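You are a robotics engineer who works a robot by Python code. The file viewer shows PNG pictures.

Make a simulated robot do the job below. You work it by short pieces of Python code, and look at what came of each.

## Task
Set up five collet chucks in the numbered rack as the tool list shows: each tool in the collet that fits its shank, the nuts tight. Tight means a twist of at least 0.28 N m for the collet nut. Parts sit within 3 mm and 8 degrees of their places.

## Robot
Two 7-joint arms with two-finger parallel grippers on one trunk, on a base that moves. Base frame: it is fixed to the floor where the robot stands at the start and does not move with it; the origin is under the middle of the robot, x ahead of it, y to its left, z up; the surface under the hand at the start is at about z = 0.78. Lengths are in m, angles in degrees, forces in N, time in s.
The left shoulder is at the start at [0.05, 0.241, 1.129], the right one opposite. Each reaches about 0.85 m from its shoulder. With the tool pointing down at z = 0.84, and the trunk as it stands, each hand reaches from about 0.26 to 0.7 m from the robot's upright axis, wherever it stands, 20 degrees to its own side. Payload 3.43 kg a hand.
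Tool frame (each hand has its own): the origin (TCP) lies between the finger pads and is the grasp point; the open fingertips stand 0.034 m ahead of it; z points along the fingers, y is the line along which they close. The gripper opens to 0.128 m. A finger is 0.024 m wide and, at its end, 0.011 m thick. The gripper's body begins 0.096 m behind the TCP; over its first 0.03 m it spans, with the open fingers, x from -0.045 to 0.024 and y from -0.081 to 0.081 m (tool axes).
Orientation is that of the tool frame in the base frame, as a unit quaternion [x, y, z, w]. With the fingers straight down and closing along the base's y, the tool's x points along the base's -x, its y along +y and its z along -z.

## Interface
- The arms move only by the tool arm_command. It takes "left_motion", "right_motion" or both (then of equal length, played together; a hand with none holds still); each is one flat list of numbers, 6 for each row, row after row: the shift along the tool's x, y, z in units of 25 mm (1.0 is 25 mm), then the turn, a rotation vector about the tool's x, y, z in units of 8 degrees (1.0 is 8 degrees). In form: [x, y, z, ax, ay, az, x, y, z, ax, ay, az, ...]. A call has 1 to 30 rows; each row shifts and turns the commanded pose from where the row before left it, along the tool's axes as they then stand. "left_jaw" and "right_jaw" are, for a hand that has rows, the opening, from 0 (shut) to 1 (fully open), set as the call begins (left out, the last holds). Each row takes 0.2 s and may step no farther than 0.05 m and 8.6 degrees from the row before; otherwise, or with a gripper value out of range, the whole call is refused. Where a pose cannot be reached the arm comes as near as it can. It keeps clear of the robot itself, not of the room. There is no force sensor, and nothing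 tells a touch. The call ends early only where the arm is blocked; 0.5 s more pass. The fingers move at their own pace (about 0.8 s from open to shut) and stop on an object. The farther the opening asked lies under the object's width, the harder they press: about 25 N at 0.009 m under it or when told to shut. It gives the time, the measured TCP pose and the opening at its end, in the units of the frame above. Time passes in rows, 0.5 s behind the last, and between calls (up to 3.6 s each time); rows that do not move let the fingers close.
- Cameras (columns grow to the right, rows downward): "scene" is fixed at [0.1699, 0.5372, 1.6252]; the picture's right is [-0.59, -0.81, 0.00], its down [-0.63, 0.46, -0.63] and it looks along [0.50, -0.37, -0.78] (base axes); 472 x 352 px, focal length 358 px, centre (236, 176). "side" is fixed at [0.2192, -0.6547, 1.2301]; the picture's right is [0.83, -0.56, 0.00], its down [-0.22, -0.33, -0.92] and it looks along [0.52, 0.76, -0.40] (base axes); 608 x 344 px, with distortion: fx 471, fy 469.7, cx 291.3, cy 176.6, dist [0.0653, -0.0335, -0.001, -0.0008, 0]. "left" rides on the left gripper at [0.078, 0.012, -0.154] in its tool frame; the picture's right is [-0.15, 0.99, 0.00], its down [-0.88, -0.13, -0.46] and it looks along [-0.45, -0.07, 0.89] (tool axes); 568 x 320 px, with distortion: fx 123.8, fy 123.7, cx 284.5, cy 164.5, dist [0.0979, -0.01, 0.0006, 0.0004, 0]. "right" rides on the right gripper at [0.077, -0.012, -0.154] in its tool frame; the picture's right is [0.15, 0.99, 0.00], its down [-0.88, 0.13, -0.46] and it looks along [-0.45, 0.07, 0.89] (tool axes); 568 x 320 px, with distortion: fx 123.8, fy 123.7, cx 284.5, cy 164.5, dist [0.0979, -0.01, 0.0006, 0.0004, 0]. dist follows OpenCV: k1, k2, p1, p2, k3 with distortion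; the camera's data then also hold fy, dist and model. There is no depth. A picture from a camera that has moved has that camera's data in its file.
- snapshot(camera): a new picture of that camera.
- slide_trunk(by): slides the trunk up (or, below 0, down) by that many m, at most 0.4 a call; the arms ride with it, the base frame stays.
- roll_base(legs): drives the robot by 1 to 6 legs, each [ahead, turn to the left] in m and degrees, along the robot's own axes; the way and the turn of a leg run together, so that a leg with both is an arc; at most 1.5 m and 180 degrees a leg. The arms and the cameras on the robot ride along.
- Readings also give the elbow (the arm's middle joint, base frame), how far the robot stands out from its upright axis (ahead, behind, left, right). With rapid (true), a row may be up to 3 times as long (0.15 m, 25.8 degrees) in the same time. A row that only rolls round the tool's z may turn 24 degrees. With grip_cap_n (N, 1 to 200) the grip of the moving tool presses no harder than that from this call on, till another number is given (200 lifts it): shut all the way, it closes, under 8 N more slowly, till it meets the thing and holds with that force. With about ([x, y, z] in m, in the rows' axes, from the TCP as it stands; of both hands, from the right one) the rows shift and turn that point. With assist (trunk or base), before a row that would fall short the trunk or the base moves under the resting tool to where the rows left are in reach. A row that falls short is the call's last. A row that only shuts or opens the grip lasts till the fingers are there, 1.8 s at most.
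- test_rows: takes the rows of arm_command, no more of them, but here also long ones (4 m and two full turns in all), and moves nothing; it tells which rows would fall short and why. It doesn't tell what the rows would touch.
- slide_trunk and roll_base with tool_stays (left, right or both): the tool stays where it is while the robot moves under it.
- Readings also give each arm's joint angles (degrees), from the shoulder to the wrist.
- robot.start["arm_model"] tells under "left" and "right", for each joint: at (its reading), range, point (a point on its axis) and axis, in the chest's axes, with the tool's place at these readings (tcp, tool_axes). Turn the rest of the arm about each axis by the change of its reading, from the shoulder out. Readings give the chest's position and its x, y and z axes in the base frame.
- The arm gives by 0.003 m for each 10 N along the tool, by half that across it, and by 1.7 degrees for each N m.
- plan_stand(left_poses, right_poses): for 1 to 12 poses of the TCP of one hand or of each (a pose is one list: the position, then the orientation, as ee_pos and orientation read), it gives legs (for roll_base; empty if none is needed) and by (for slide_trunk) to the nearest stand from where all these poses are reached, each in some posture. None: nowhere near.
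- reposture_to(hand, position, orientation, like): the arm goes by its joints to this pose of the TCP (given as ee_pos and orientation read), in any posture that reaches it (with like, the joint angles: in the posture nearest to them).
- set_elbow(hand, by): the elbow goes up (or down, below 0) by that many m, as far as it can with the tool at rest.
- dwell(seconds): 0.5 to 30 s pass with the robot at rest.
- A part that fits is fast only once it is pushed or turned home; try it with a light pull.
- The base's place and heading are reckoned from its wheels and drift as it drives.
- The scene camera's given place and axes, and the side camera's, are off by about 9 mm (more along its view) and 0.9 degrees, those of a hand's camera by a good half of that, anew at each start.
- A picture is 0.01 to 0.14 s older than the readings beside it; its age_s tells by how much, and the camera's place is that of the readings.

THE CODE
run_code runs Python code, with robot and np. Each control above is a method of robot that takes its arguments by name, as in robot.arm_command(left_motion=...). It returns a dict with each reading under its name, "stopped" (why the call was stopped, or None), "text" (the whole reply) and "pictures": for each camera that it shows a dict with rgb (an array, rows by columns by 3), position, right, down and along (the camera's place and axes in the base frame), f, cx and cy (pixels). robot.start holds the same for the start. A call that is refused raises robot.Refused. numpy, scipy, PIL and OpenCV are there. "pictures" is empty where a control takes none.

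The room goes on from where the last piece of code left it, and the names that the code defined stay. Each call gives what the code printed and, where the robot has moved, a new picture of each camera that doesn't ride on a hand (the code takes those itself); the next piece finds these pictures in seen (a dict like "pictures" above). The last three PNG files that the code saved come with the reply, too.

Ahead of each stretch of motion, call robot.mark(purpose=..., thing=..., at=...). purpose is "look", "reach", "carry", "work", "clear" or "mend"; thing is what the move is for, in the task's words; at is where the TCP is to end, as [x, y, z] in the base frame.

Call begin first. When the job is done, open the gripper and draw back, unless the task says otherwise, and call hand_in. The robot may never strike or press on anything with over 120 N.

Request:
begin()

```text
The code runs in /workdir/runs/start0.
time_s: 0.0
left_ee_pos: [0.3222, 0.2997, 1.0731]
left_orientation: [-0.001, 1.0, 0.0, 0.0]
left_finger_gap: 0.1278
left_joint angles: [-12.2, 120.3, 37.1, 121.7, -53.2, 91.7, -134.5]
left_elbow: [0.099, 0.503, 1.2848]
right_ee_pos: [0.5039, -0.0725, 1.0797]
right_orientation: [0.002, 1.0, 0.0, -0.001]
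right_finger_gap: 0.1283
right_joint angles: [101.9, 14.6, -72.3, 71.6, -85.0, 113.0, -120.2]
right_elbow: [0.3475, -0.3001, 1.197]
trunk travel left (down, up): [-0.3, 0.101]
robot x, y, heading: [0.0022, -0.0001, 0.0]
stands out: [0.55, 0.28, 0.576, 0.372]
chest position: [0.0001, -0.0, 1.1277]
chest axes: [[1.0, 0.0, 0.0], [0.0, 1.0, 0.0], [0.0, 0.0, 1.0]]
at 0 s; pictures: scene, side
```

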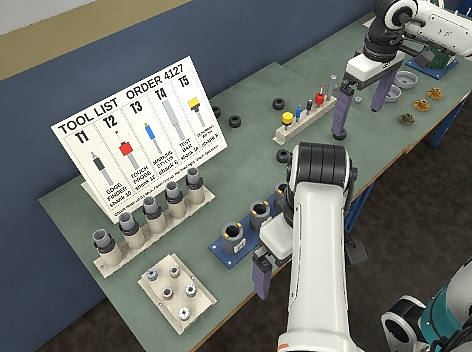

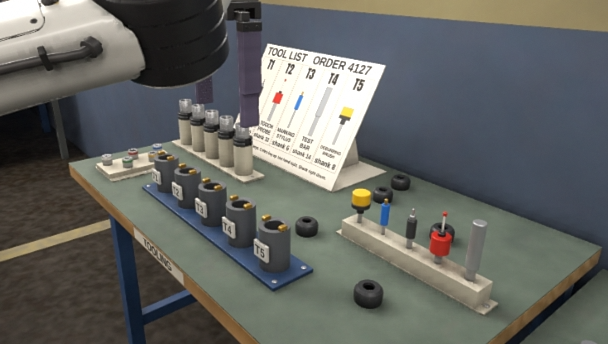

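```python
from PIL import Image
import cv2, json
print({k:(v if k not in('pictures',) else list(v.keys())) for k,v in robot.start.items()})
P={}
for c in ['scene','side','left','right']:
    r=robot.snapshot(camera=c)
    p=r['pictures'][c]; P[c]=p
    print(c,{k:v for k,v in p.items() if k!='rgb'})
def up(img,box,s,name):
    x0,y0,x1,y1=box
    im=cv2.resize(img[y0:y1,x0:x1],None,fx=s,fy=s,interpolation=cv2.INTER_CUBIC)
    Image.fromarray(im).save(name)
up(P['scene']['rgb'],(30,40,260,340),4,'a.png')
up(P['left']['rgb'],(0,0,568,320),2.5,'b.png')
up(P['right']['rgb'],(0,0,568,320),2.5,'c.png')
```

```text
{'stopped': None, 'text': 'time_s: 0.0\nleft_ee_pos: [0.3222, 0.2997, 1.0731]\nleft_orientation: [-0.001, 1.0, 0.0, 0.0]\nleft_finger_gap: 0.1278\nleft_joint angles: [-12.2, 120.3, 37.1, 121.7, -53.2, 91.7, -134.5]\nleft_elbow: [0.099, 0.503, 1.2848]\nright_ee_pos: [0.5039, -0.0725, 1.0797]\nright_orientation: [0.002, 1.0, 0.0, -0.001]\nright_finger_gap: 0.1283\nright_joint angles: [101.9, 14.6, -72.3, 71.6, -85.0, 113.0, -120.2]\nright_elbow: [0.3475, -0.3001, 1.197]\ntrunk travel left (down, up): [-0.3, 0.101]\nrobot x, y, heading: [0.0022, -0.0001, 0.0]\nstands out: [0.55, 0.28, 0.576, 0.372]\nchest position: [0.0001, -0.0, 1.1277]\nchest axes: [[1.0, 0.0, 0.0], [0.0, 1.0, 0.0], [0.0, 0.0, 1.0]]', 'time_s': 0.0, 'left_ee_pos': [0.3222, 0.2997, 1.0731], 'left_orientation': [-0.001, 1.0, 0.0, 0.0], 'left_finger_gap': 0.1278, 'left_joint angles': [-12.2, 120.3, 37.1, 121.7, -53.2, 91.7, -134.5], 'left_elbow': [0.099, 0.503, 1.2848], 'right_ee_pos': [0.5039, -0.0725, 1.0797], 'right_orientation': [0.002, 1.0, 0.0, -0.001], 'right_finger_gap': 0.1283, 'right_joint angles': [101.9, 14.6, -72.3, 71.6, -85.0, 113.0, -120.2], 'right_elbow': [0.3475, -0.3001, 1.197], 'trunk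 travel left (down, up)': [-0.3, 0.101], 'robot x, y, heading': [0.0022, -0.0001, 0.0], 'stands out': [0.55, 0.28, 0.576, 0.372], 'chest position': [0.0001, -0.0, 1.1277], 'chest axes': [[1.0, 0.0, 0.0], [0.0, 1.0, 0.0], [0.0, 0.0, 1.0]], 'pictures': ['scene', 'right', 'left', 'side'], 'arm_model': {'left': {'at': [-12.17, 120.31, 37.05, 121.73, -53.24, 91.7, -134.47], 'range': [[-66.0, 170.0], [-23.0, 147.0], [-147.0, 147.0], [2.0, 144.0], [-164.0, 164.0], [-115.0, 115.0], [-172.0, 172.0]], 'point': [[0.05, 0.1768, 0.0], [0.05, 0.2412, 0.0], [0.0599, 0.3214, 0.0459], [0.1008, 0.5027, 0.1597], [0.1792, 0.4458, 0.1746], [0.3222, 0.3004, 0.1807], [0.3222, 0.3004, 0.1257]], 'axis': [[0.0, -1.0, 0.0], [0.9775, 0.0, -0.2108], [-0.1064, -0.8633, -0.4933], [0.4437, 0.4027, -0.8006], [-0.7009, 0.7126, -0.03], [0.713, 0.7012, 0.0003], [-0.0004, 0.0, 1.0]], 'slides': [False, False, False, False, False, False, False], 'tcp': [0.3223, 0.3004, -0.0553], 'tool_axes': [[-1.0, -0.0009, -0.0004], [-0.0009, 1.0, 0.0], [0.0004, 0.0, -1.0]]}, 'right': {'at': [101.88, 14.64, -72.34, 71.56, -85.03, 113.04, -120.2], 'range': [[-66.0, 170.0], [-23.0, 147.0], [-147.0, 147.0], [2.0, 144.0], [-164.0, 164.0], [-115.0, 115.0], [-172.0, 172.0]], 'point': [[0.05, -0.1767, 0.0], [0.05, -0.2411, 0.0], [0.1381, -0.2647, 0.0185], [0.347, -0.3011, 0.0687], [0.4084, -0.2354, 0.1078], [0.503, -0.0733, 0.1877], [0.503, -0.0733, 0.1327]], 'axis': [[0.0, -1.0, 0.0], [0.2058, 0.0, -0.9786], [0.9468, -0.2527, 0.1992], [-0.2711, -0.2934, 0.9167], [0.4638, 0.7947, 0.3916], [-0.8637, 0.5039, 0.0004], [-0.0003, 0.0003, -1.0]], 'slides': [False, False, False, False, False, False, False], 'tcp': [0.5029, -0.0732, -0.0483], 'tool_axes': [[-1.0, 0.001, 0.0003], [0.001, 1.0, 0.0003], [-0.0003, 0.0003, -1.0]]}}}
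scene {'position': array([0.1699, 0.5372, 1.6252]), 'right': array([-0.5928, -0.8054,  0.    ]), 'down': array([-0.6285,  0.4626, -0.6253]), 'along': array([ 0.5036, -0.3707, -0.7804]), 'f': 357.9, 'cx': 236.0, 'cy': 176.0, 'age_s': 0.03}
side {'position': array([ 0.2192, -0.6547,  1.2301]), 'right': array([ 0.8257, -0.5641,  0.    ]), 'down': array([-0.2249, -0.3291, -0.9171]), 'along': array([ 0.5174,  0.7573, -0.3986]), 'f': 471.0, 'cx': 291.3, 'cy': 176.6, 'fy': 469.7, 'dist': array([ 0.0653, -0.0335, -0.001 , -0.0008,  0.    ]), 'model': 'radial', 'age_s': 0.028}
left {'position': array([0.246 , 0.3121, 1.2266]), 'right': array([0.1443, 0.9896, 0.0011]), 'down': array([ 0.8811, -0.129 ,  0.4551]), 'along': array([ 0.4504, -0.0646, -0.8904]), 'f': 123.8, 'cx': 284.5, 'cy': 164.5, 'fy': 123.7, 'dist': array([ 0.0979, -0.01  ,  0.0006,  0.0004,  0.    ]), 'model': 'radial', 'age_s': 0.033}
right {'position': array([ 0.4236, -0.0855,  1.2346]), 'right': array([-1.452e-01,  9.894e-01, -1.000e-04]), 'down': array([0.8813, 0.1294, 0.4544]), 'along': array([ 0.4496,  0.066 , -0.8908]), 'f': 123.8, 'cx': 284.5, 'cy': 164.5, 'fy': 123.7, 'dist': array([ 0.0979, -0.01  ,  0.0006,  0.0004,  0.    ]), 'model': 'radial', 'age_s': 0.04}
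at 0 s; pictures: a.png, b.png, c.png
```

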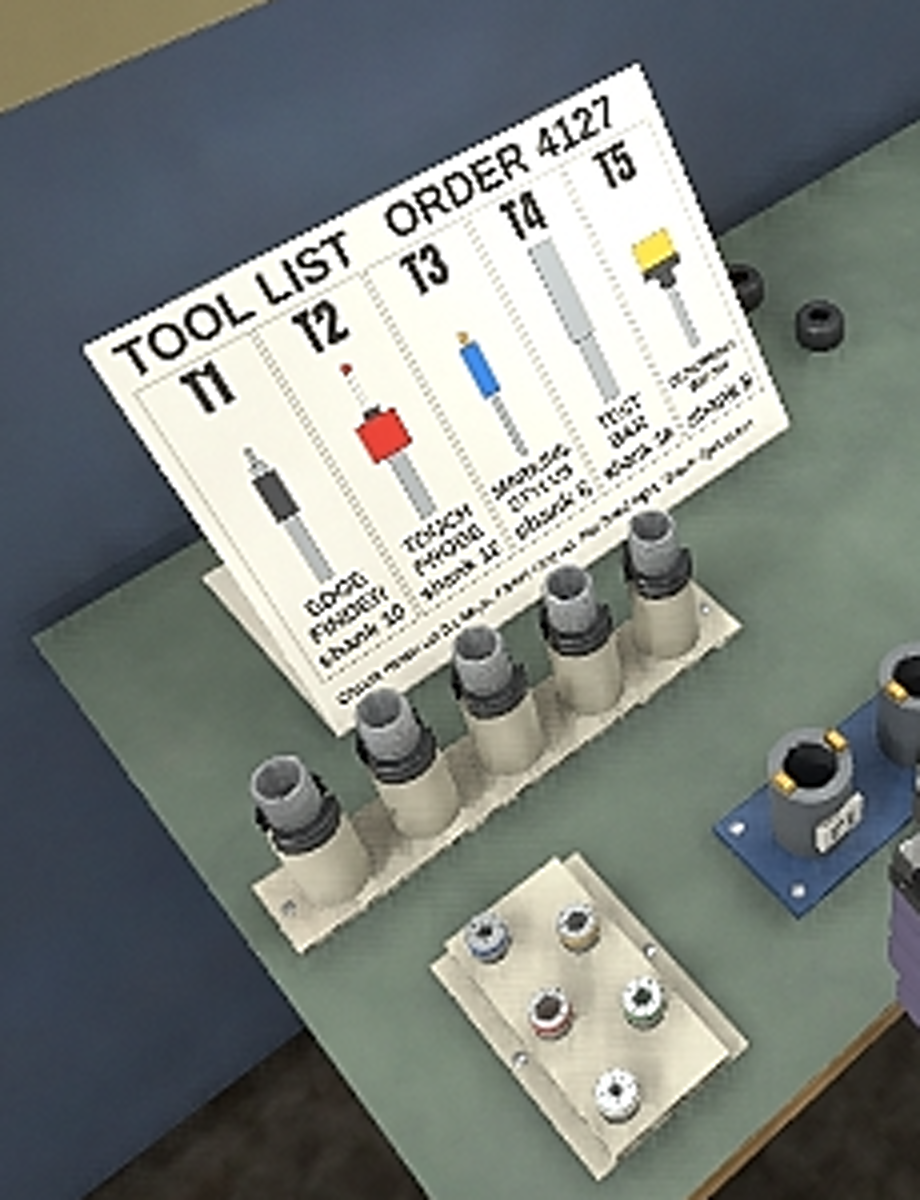

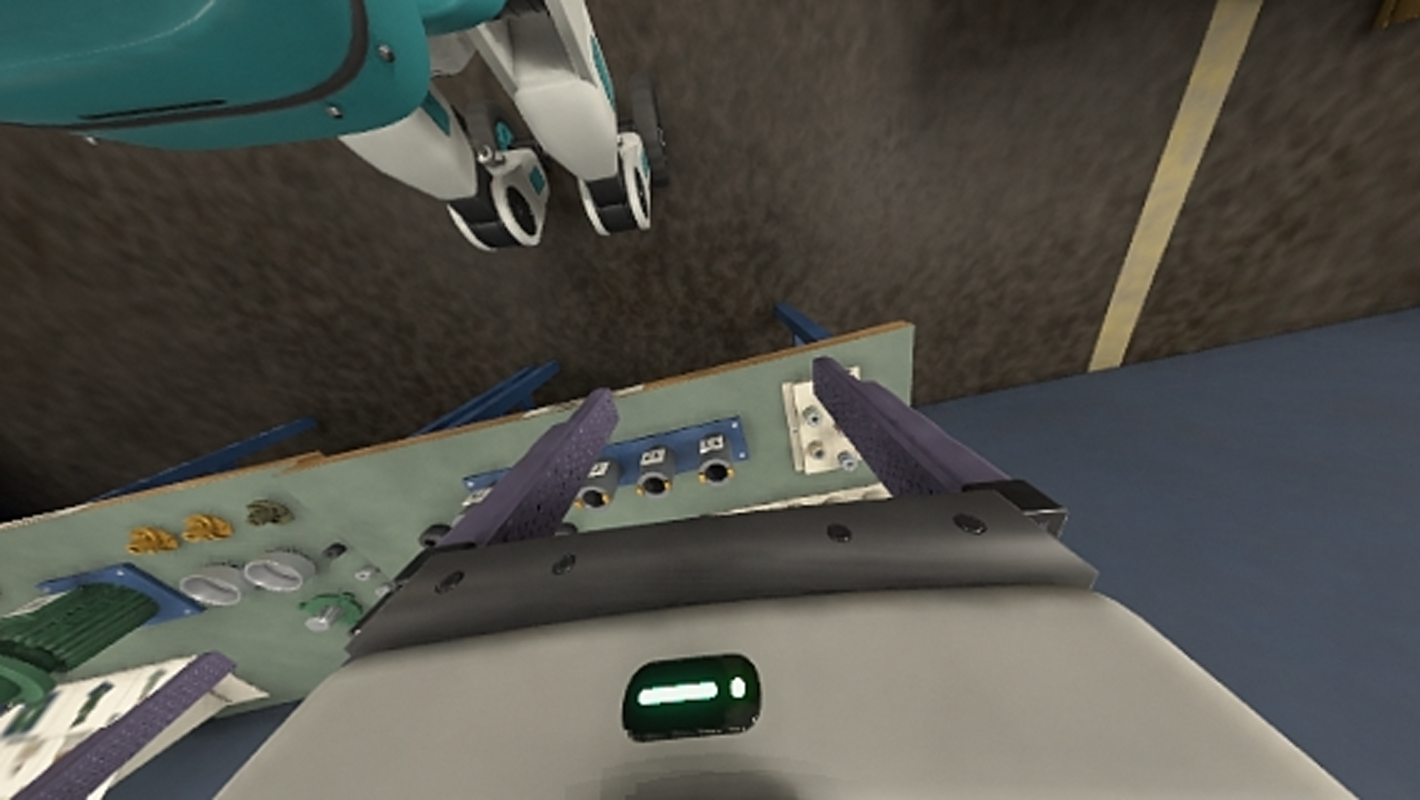

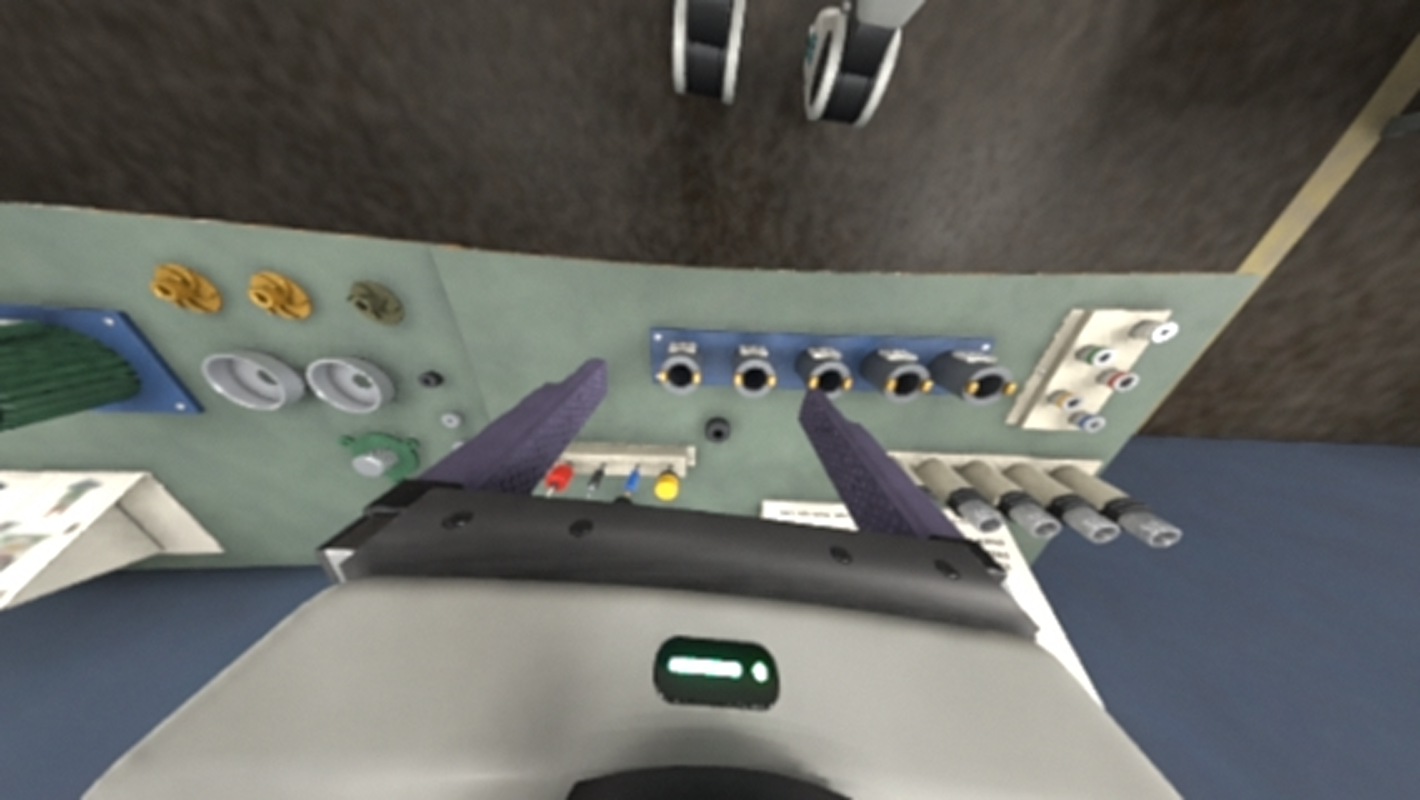

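```python
def avg(c,n=8):
    ims=[robot.snapshot(camera=c)['pictures'][c] for i in range(n)]
    p=dict(ims[-1]); p['rgb']=np.mean([i['rgb'].astype(float) for i in ims],0).round().astype(np.uint8)
    print(c,np.std([i['rgb'].astype(float) for i in ims],0).mean())
    return p
for c in P: P[c]=avg(c)
up(P['side']['rgb'],(60,30,400,300),4,'a.png')
up(P['side']['rgb'],(270,150,520,330),5,'b.png')
# rectify sign
src=np.float32([[51,126],[190,56],[228,146],[115,224]])
dst=np.float32([[0,0],[1400,0],[1400,900],[0,900]])
H=cv2.getPerspectiveTransform(src,dst)
Image.fromarray(cv2.warpPerspective(P['scene']['rgb'],H,(1400,950),flags=cv2.INTER_CUBIC)).save('c.png')
```

```text
scene 0.6915500737724377
side 0.7042266523542262
left 4.220962541112327
right 2.6302409753349907
at 0 s; pictures: a.png, b.png, c.png
```

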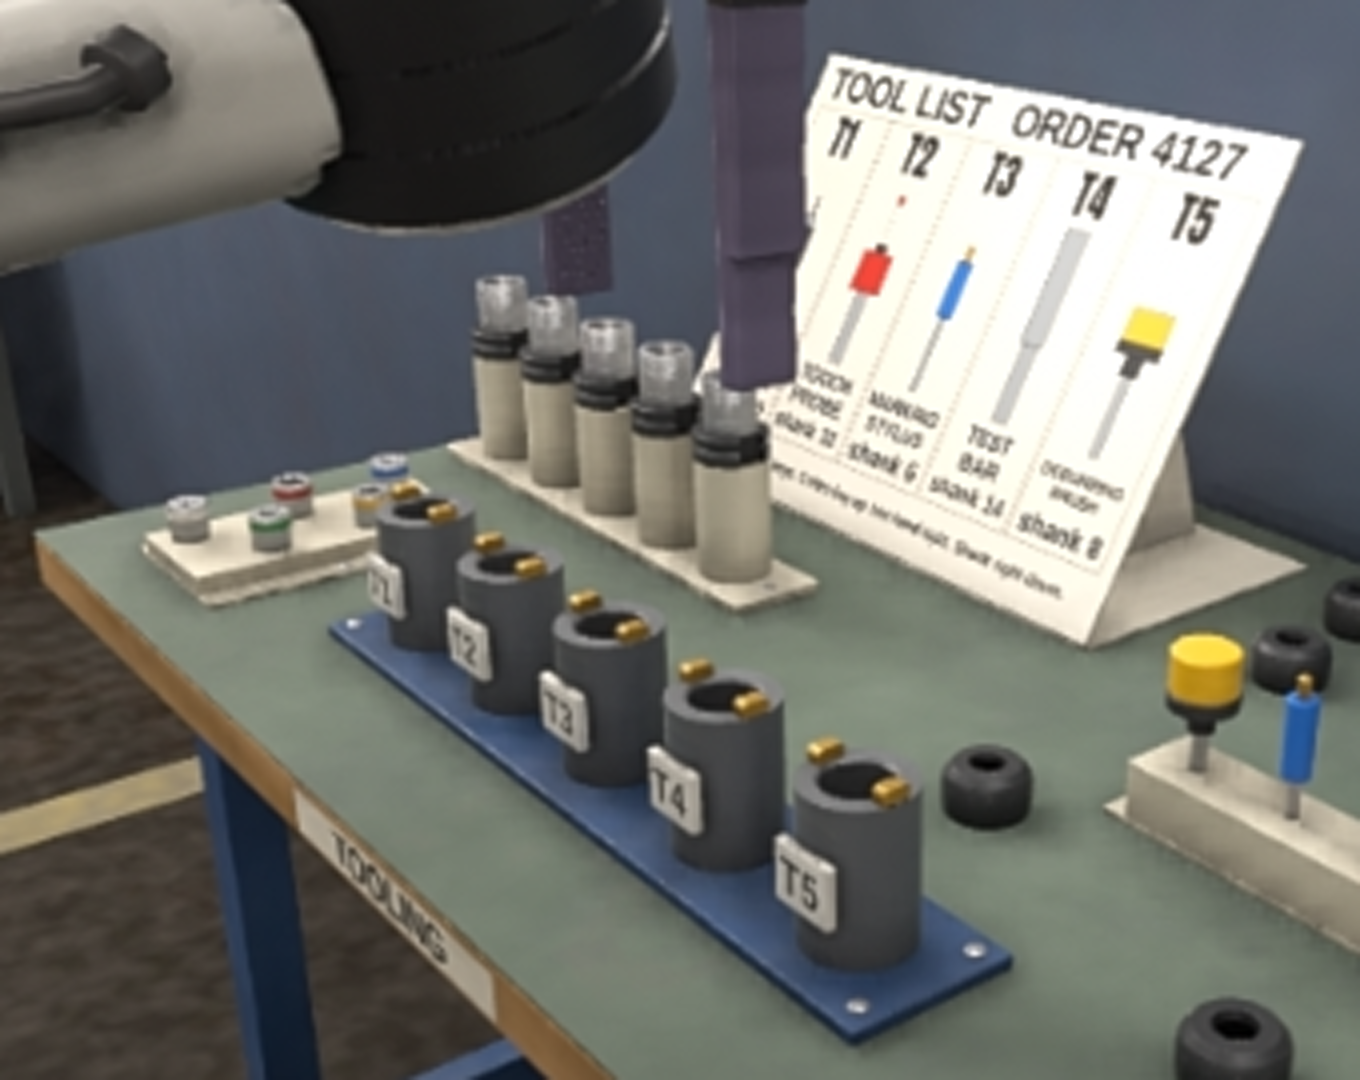

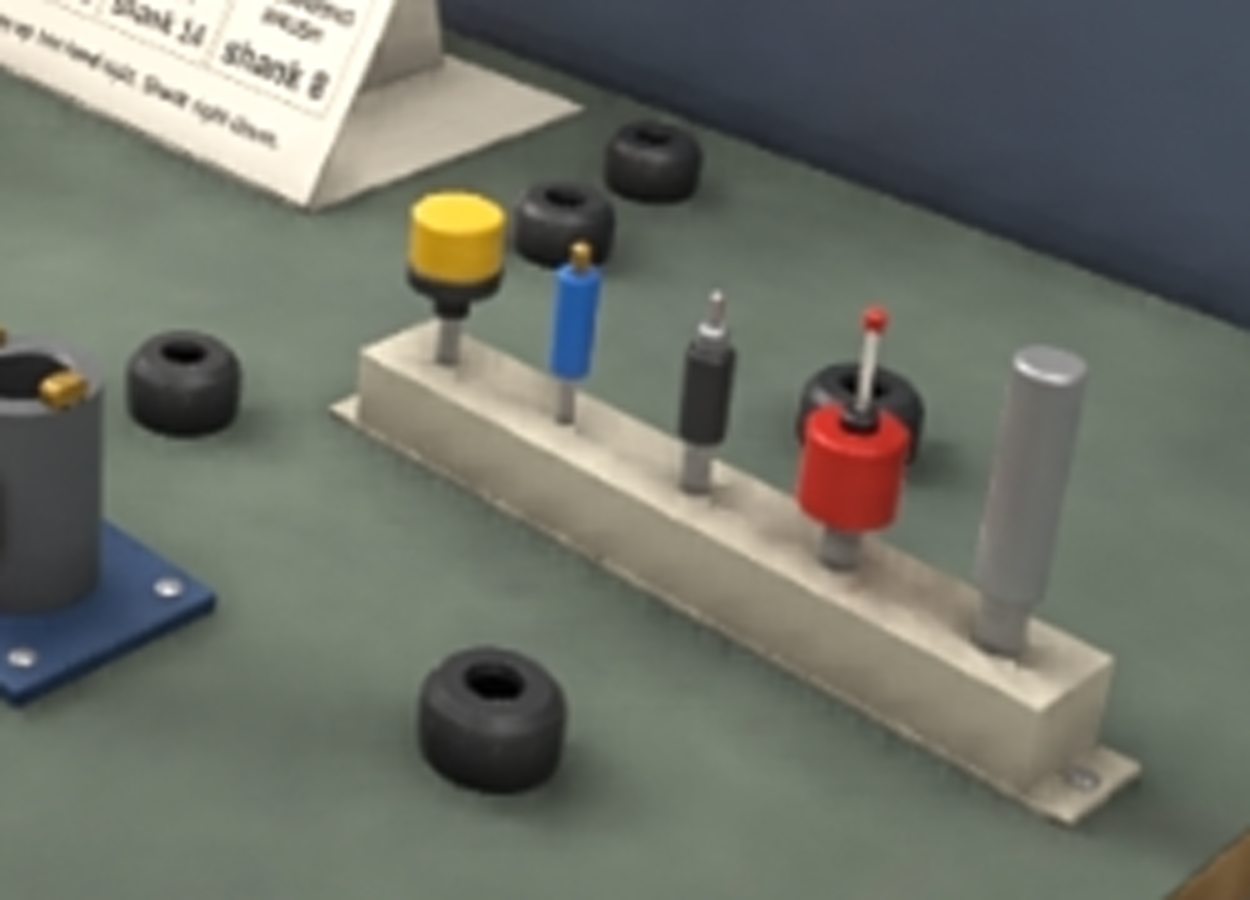

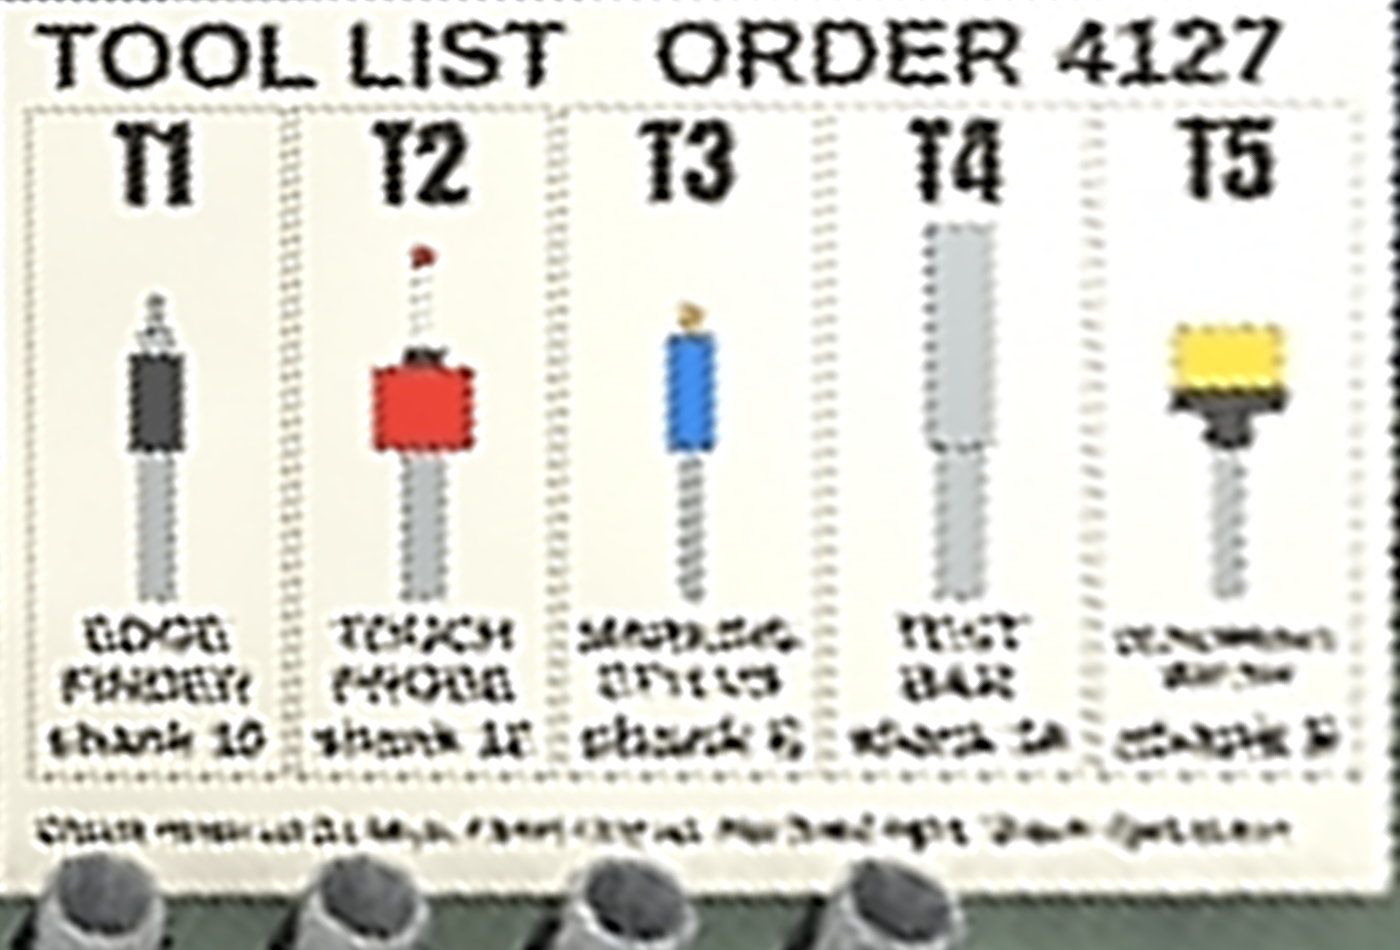

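```python
from scipy.spatial.transform import Rotation as Rot
from scipy.optimize import least_squares
np.set_printoptions(precision=4,suppress=True,linewidth=160)
def camR(p):
    M=np.array([p['right'],p['down'],p['along']],float).T
    u,s,vt=np.linalg.svd(M); return u@vt
def proj(p,X):
    X=np.asarray(X,float); q=(X-p['position'])@camR(p)
    x=q[...,0]/q[...,2]; y=q[...,1]/q[...,2]
    if 'dist' in p:
        k1,k2,p1,p2,k3=p['dist']; r2=x*x+y*y; k=1+k1*r2+k2*r2**2+k3*r2**3
        x,y=x*k+2*p1*x*y+p2*(r2+2*x*x), y*k+p1*(r2+2*y*y)+2*p2*x*y
    return np.stack([p['cx']+p['f']*x,p['cy']+p.get('fy',p['f'])*y],-1)
def ray(p,uv):
    uv=np.asarray(uv,float)
    xd=(uv[...,0]-p['cx'])/p['f']; yd=(uv[...,1]-p['cy'])/p.get('fy',p['f']); x,y=xd.copy(),yd.copy()
    if 'dist' in p:
        k1,k2,p1,p2,k3=p['dist']
        for i in range(40):
            r2=x*x+y*y; k=1+k1*r2+k2*r2**2+k3*r2**3
            x,y=(xd-2*p1*x*y-p2*(r2+2*x*x))/k,(yd-p1*(r2+2*y*y)-2*p2*x*y)/k
    d=np.stack([x,y,np.ones_like(x)],-1)@camR(p).T
    return d/np.linalg.norm(d,axis=-1,keepdims=True)
def onz(p,uv,z):
    d=ray(p,uv); return p['position']+d*((z-p['position'][2])/d[...,2])[...,None]
def tri(obs):
    A=np.zeros((3,3));b=np.zeros(3)
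    for p,uv in obs:
        d=ray(p,uv);M=np.eye(3)-np.outer(d,d);A+=M;b+=M@p['position']
    X=np.linalg.solve(A,b); return X,[np.round(proj(p,X)-uv,1) for p,uv in obs]
def zoom(p,box,s,name=None,pts=None,lines=None,step=10,gain=1.0,gamma=1.0):
    # pixel coords: integer = pixel centre
    x0,y0,x1,y1=box
    img=p['rgb'] if isinstance(p,dict) else p
    M=np.float32([[s,0,-x0*s],[0,s,-y0*s]])
    im=cv2.warpAffine(img,M,(int((x1-x0)*s),int((y1-y0)*s)),flags=cv2.INTER_CUBIC)
    if gain!=1 or gamma!=1: im=np.clip(255*(im/255.)**gamma*gain,0,255).astype(np.uint8)
    im=np.ascontiguousarray(im)
    if step:
        for x in range(int(np.ceil(x0/step))*step,int(x1),step):
            cv2.line(im,(int((x-x0)*s),0),(int((x-x0)*s),8),(255,255,0),1);cv2.putText(im,str(x),(int((x-x0)*s)-12,22),0,0.4,(255,255,0),1)
        for y in range(int(np.ceil(y0/step))*step,int(y1),step):
            cv2.line(im,(0,int((y-y0)*s)),(8,int((y-y0)*s)),(255,255,0),1);cv2.putText(im,str(y),(10,int((y-y0)*s)+4),0,0.4,(255,255,0),1)
    if pts is not None:
        for u,v in np.reshape(pts,(-1,2)):
            cv2.circle(im,(int((u-x0)*s*16),int((v-y0)*s*16)),24,(255,0,255),-1,cv2.LINE_AA,4)
    if lines is not None:
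        for L in lines:
            cv2.polylines(im,[np.int32((np.asarray(L)-[x0,y0])*s*16)],False,(0,255,0),1,cv2.LINE_AA,4)
    if name: Image.fromarray(im).save(name)
    return im
P0=dict(P)
zoom(P['scene'],(80,160,300,340),6,'a.png')
zoom(P['scene'],(200,70,380,210),7,'b.png')
zoom(P['right'],(200,100,490,240),5,'c.png')
```

```text
at 0 s; pictures: a.png, b.png, c.png
```

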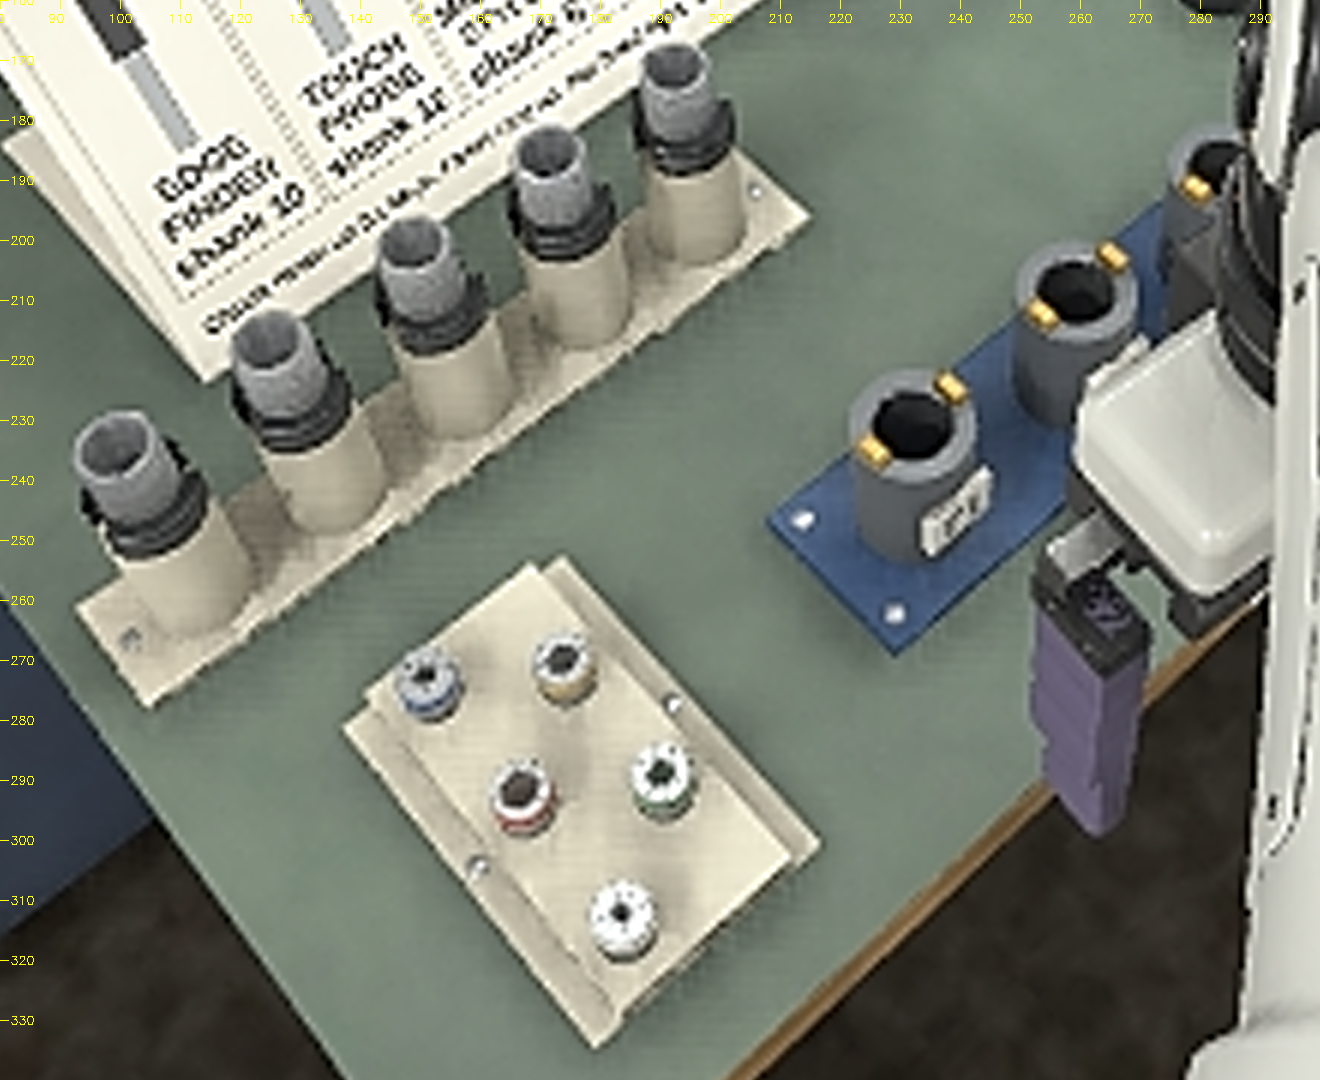

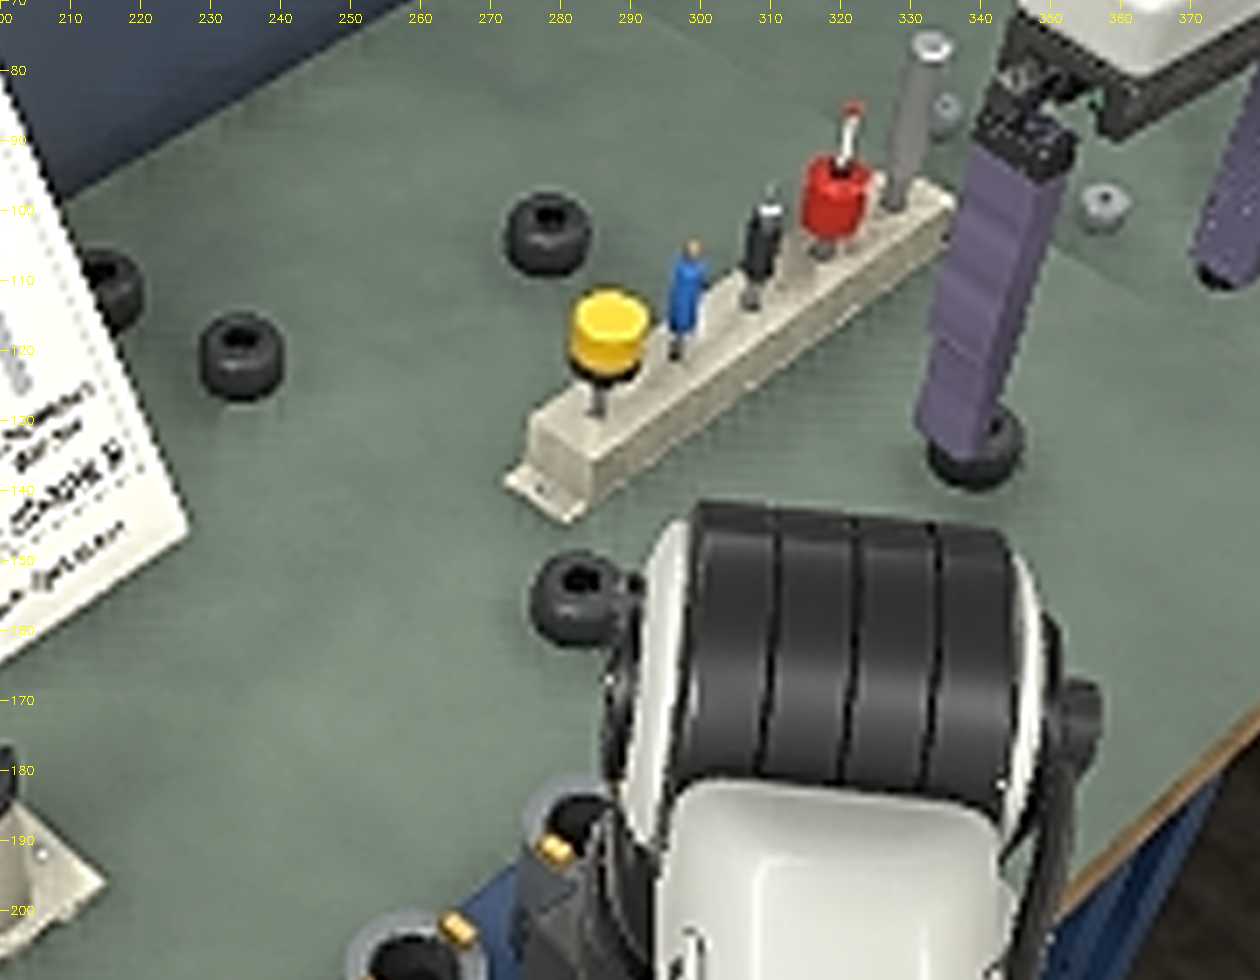

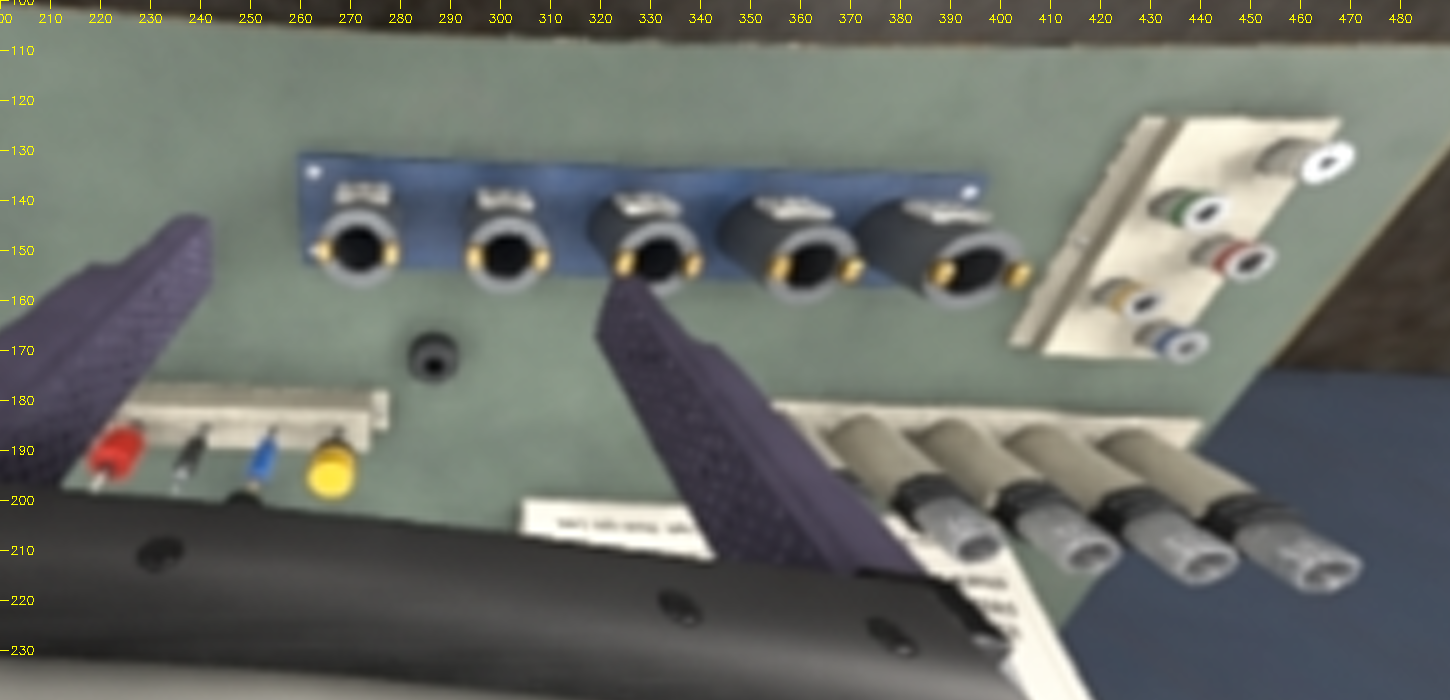

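```python
zoom(P['side'],(80,85,270,215),7,'a.png')
zoom(P['side'],(200,160,510,320),4.5,'b.png')
zoom(P['left'],(160,130,370,230),7,'c.png')
```

```text
at 0 s; pictures: a.png, b.png, c.png
```

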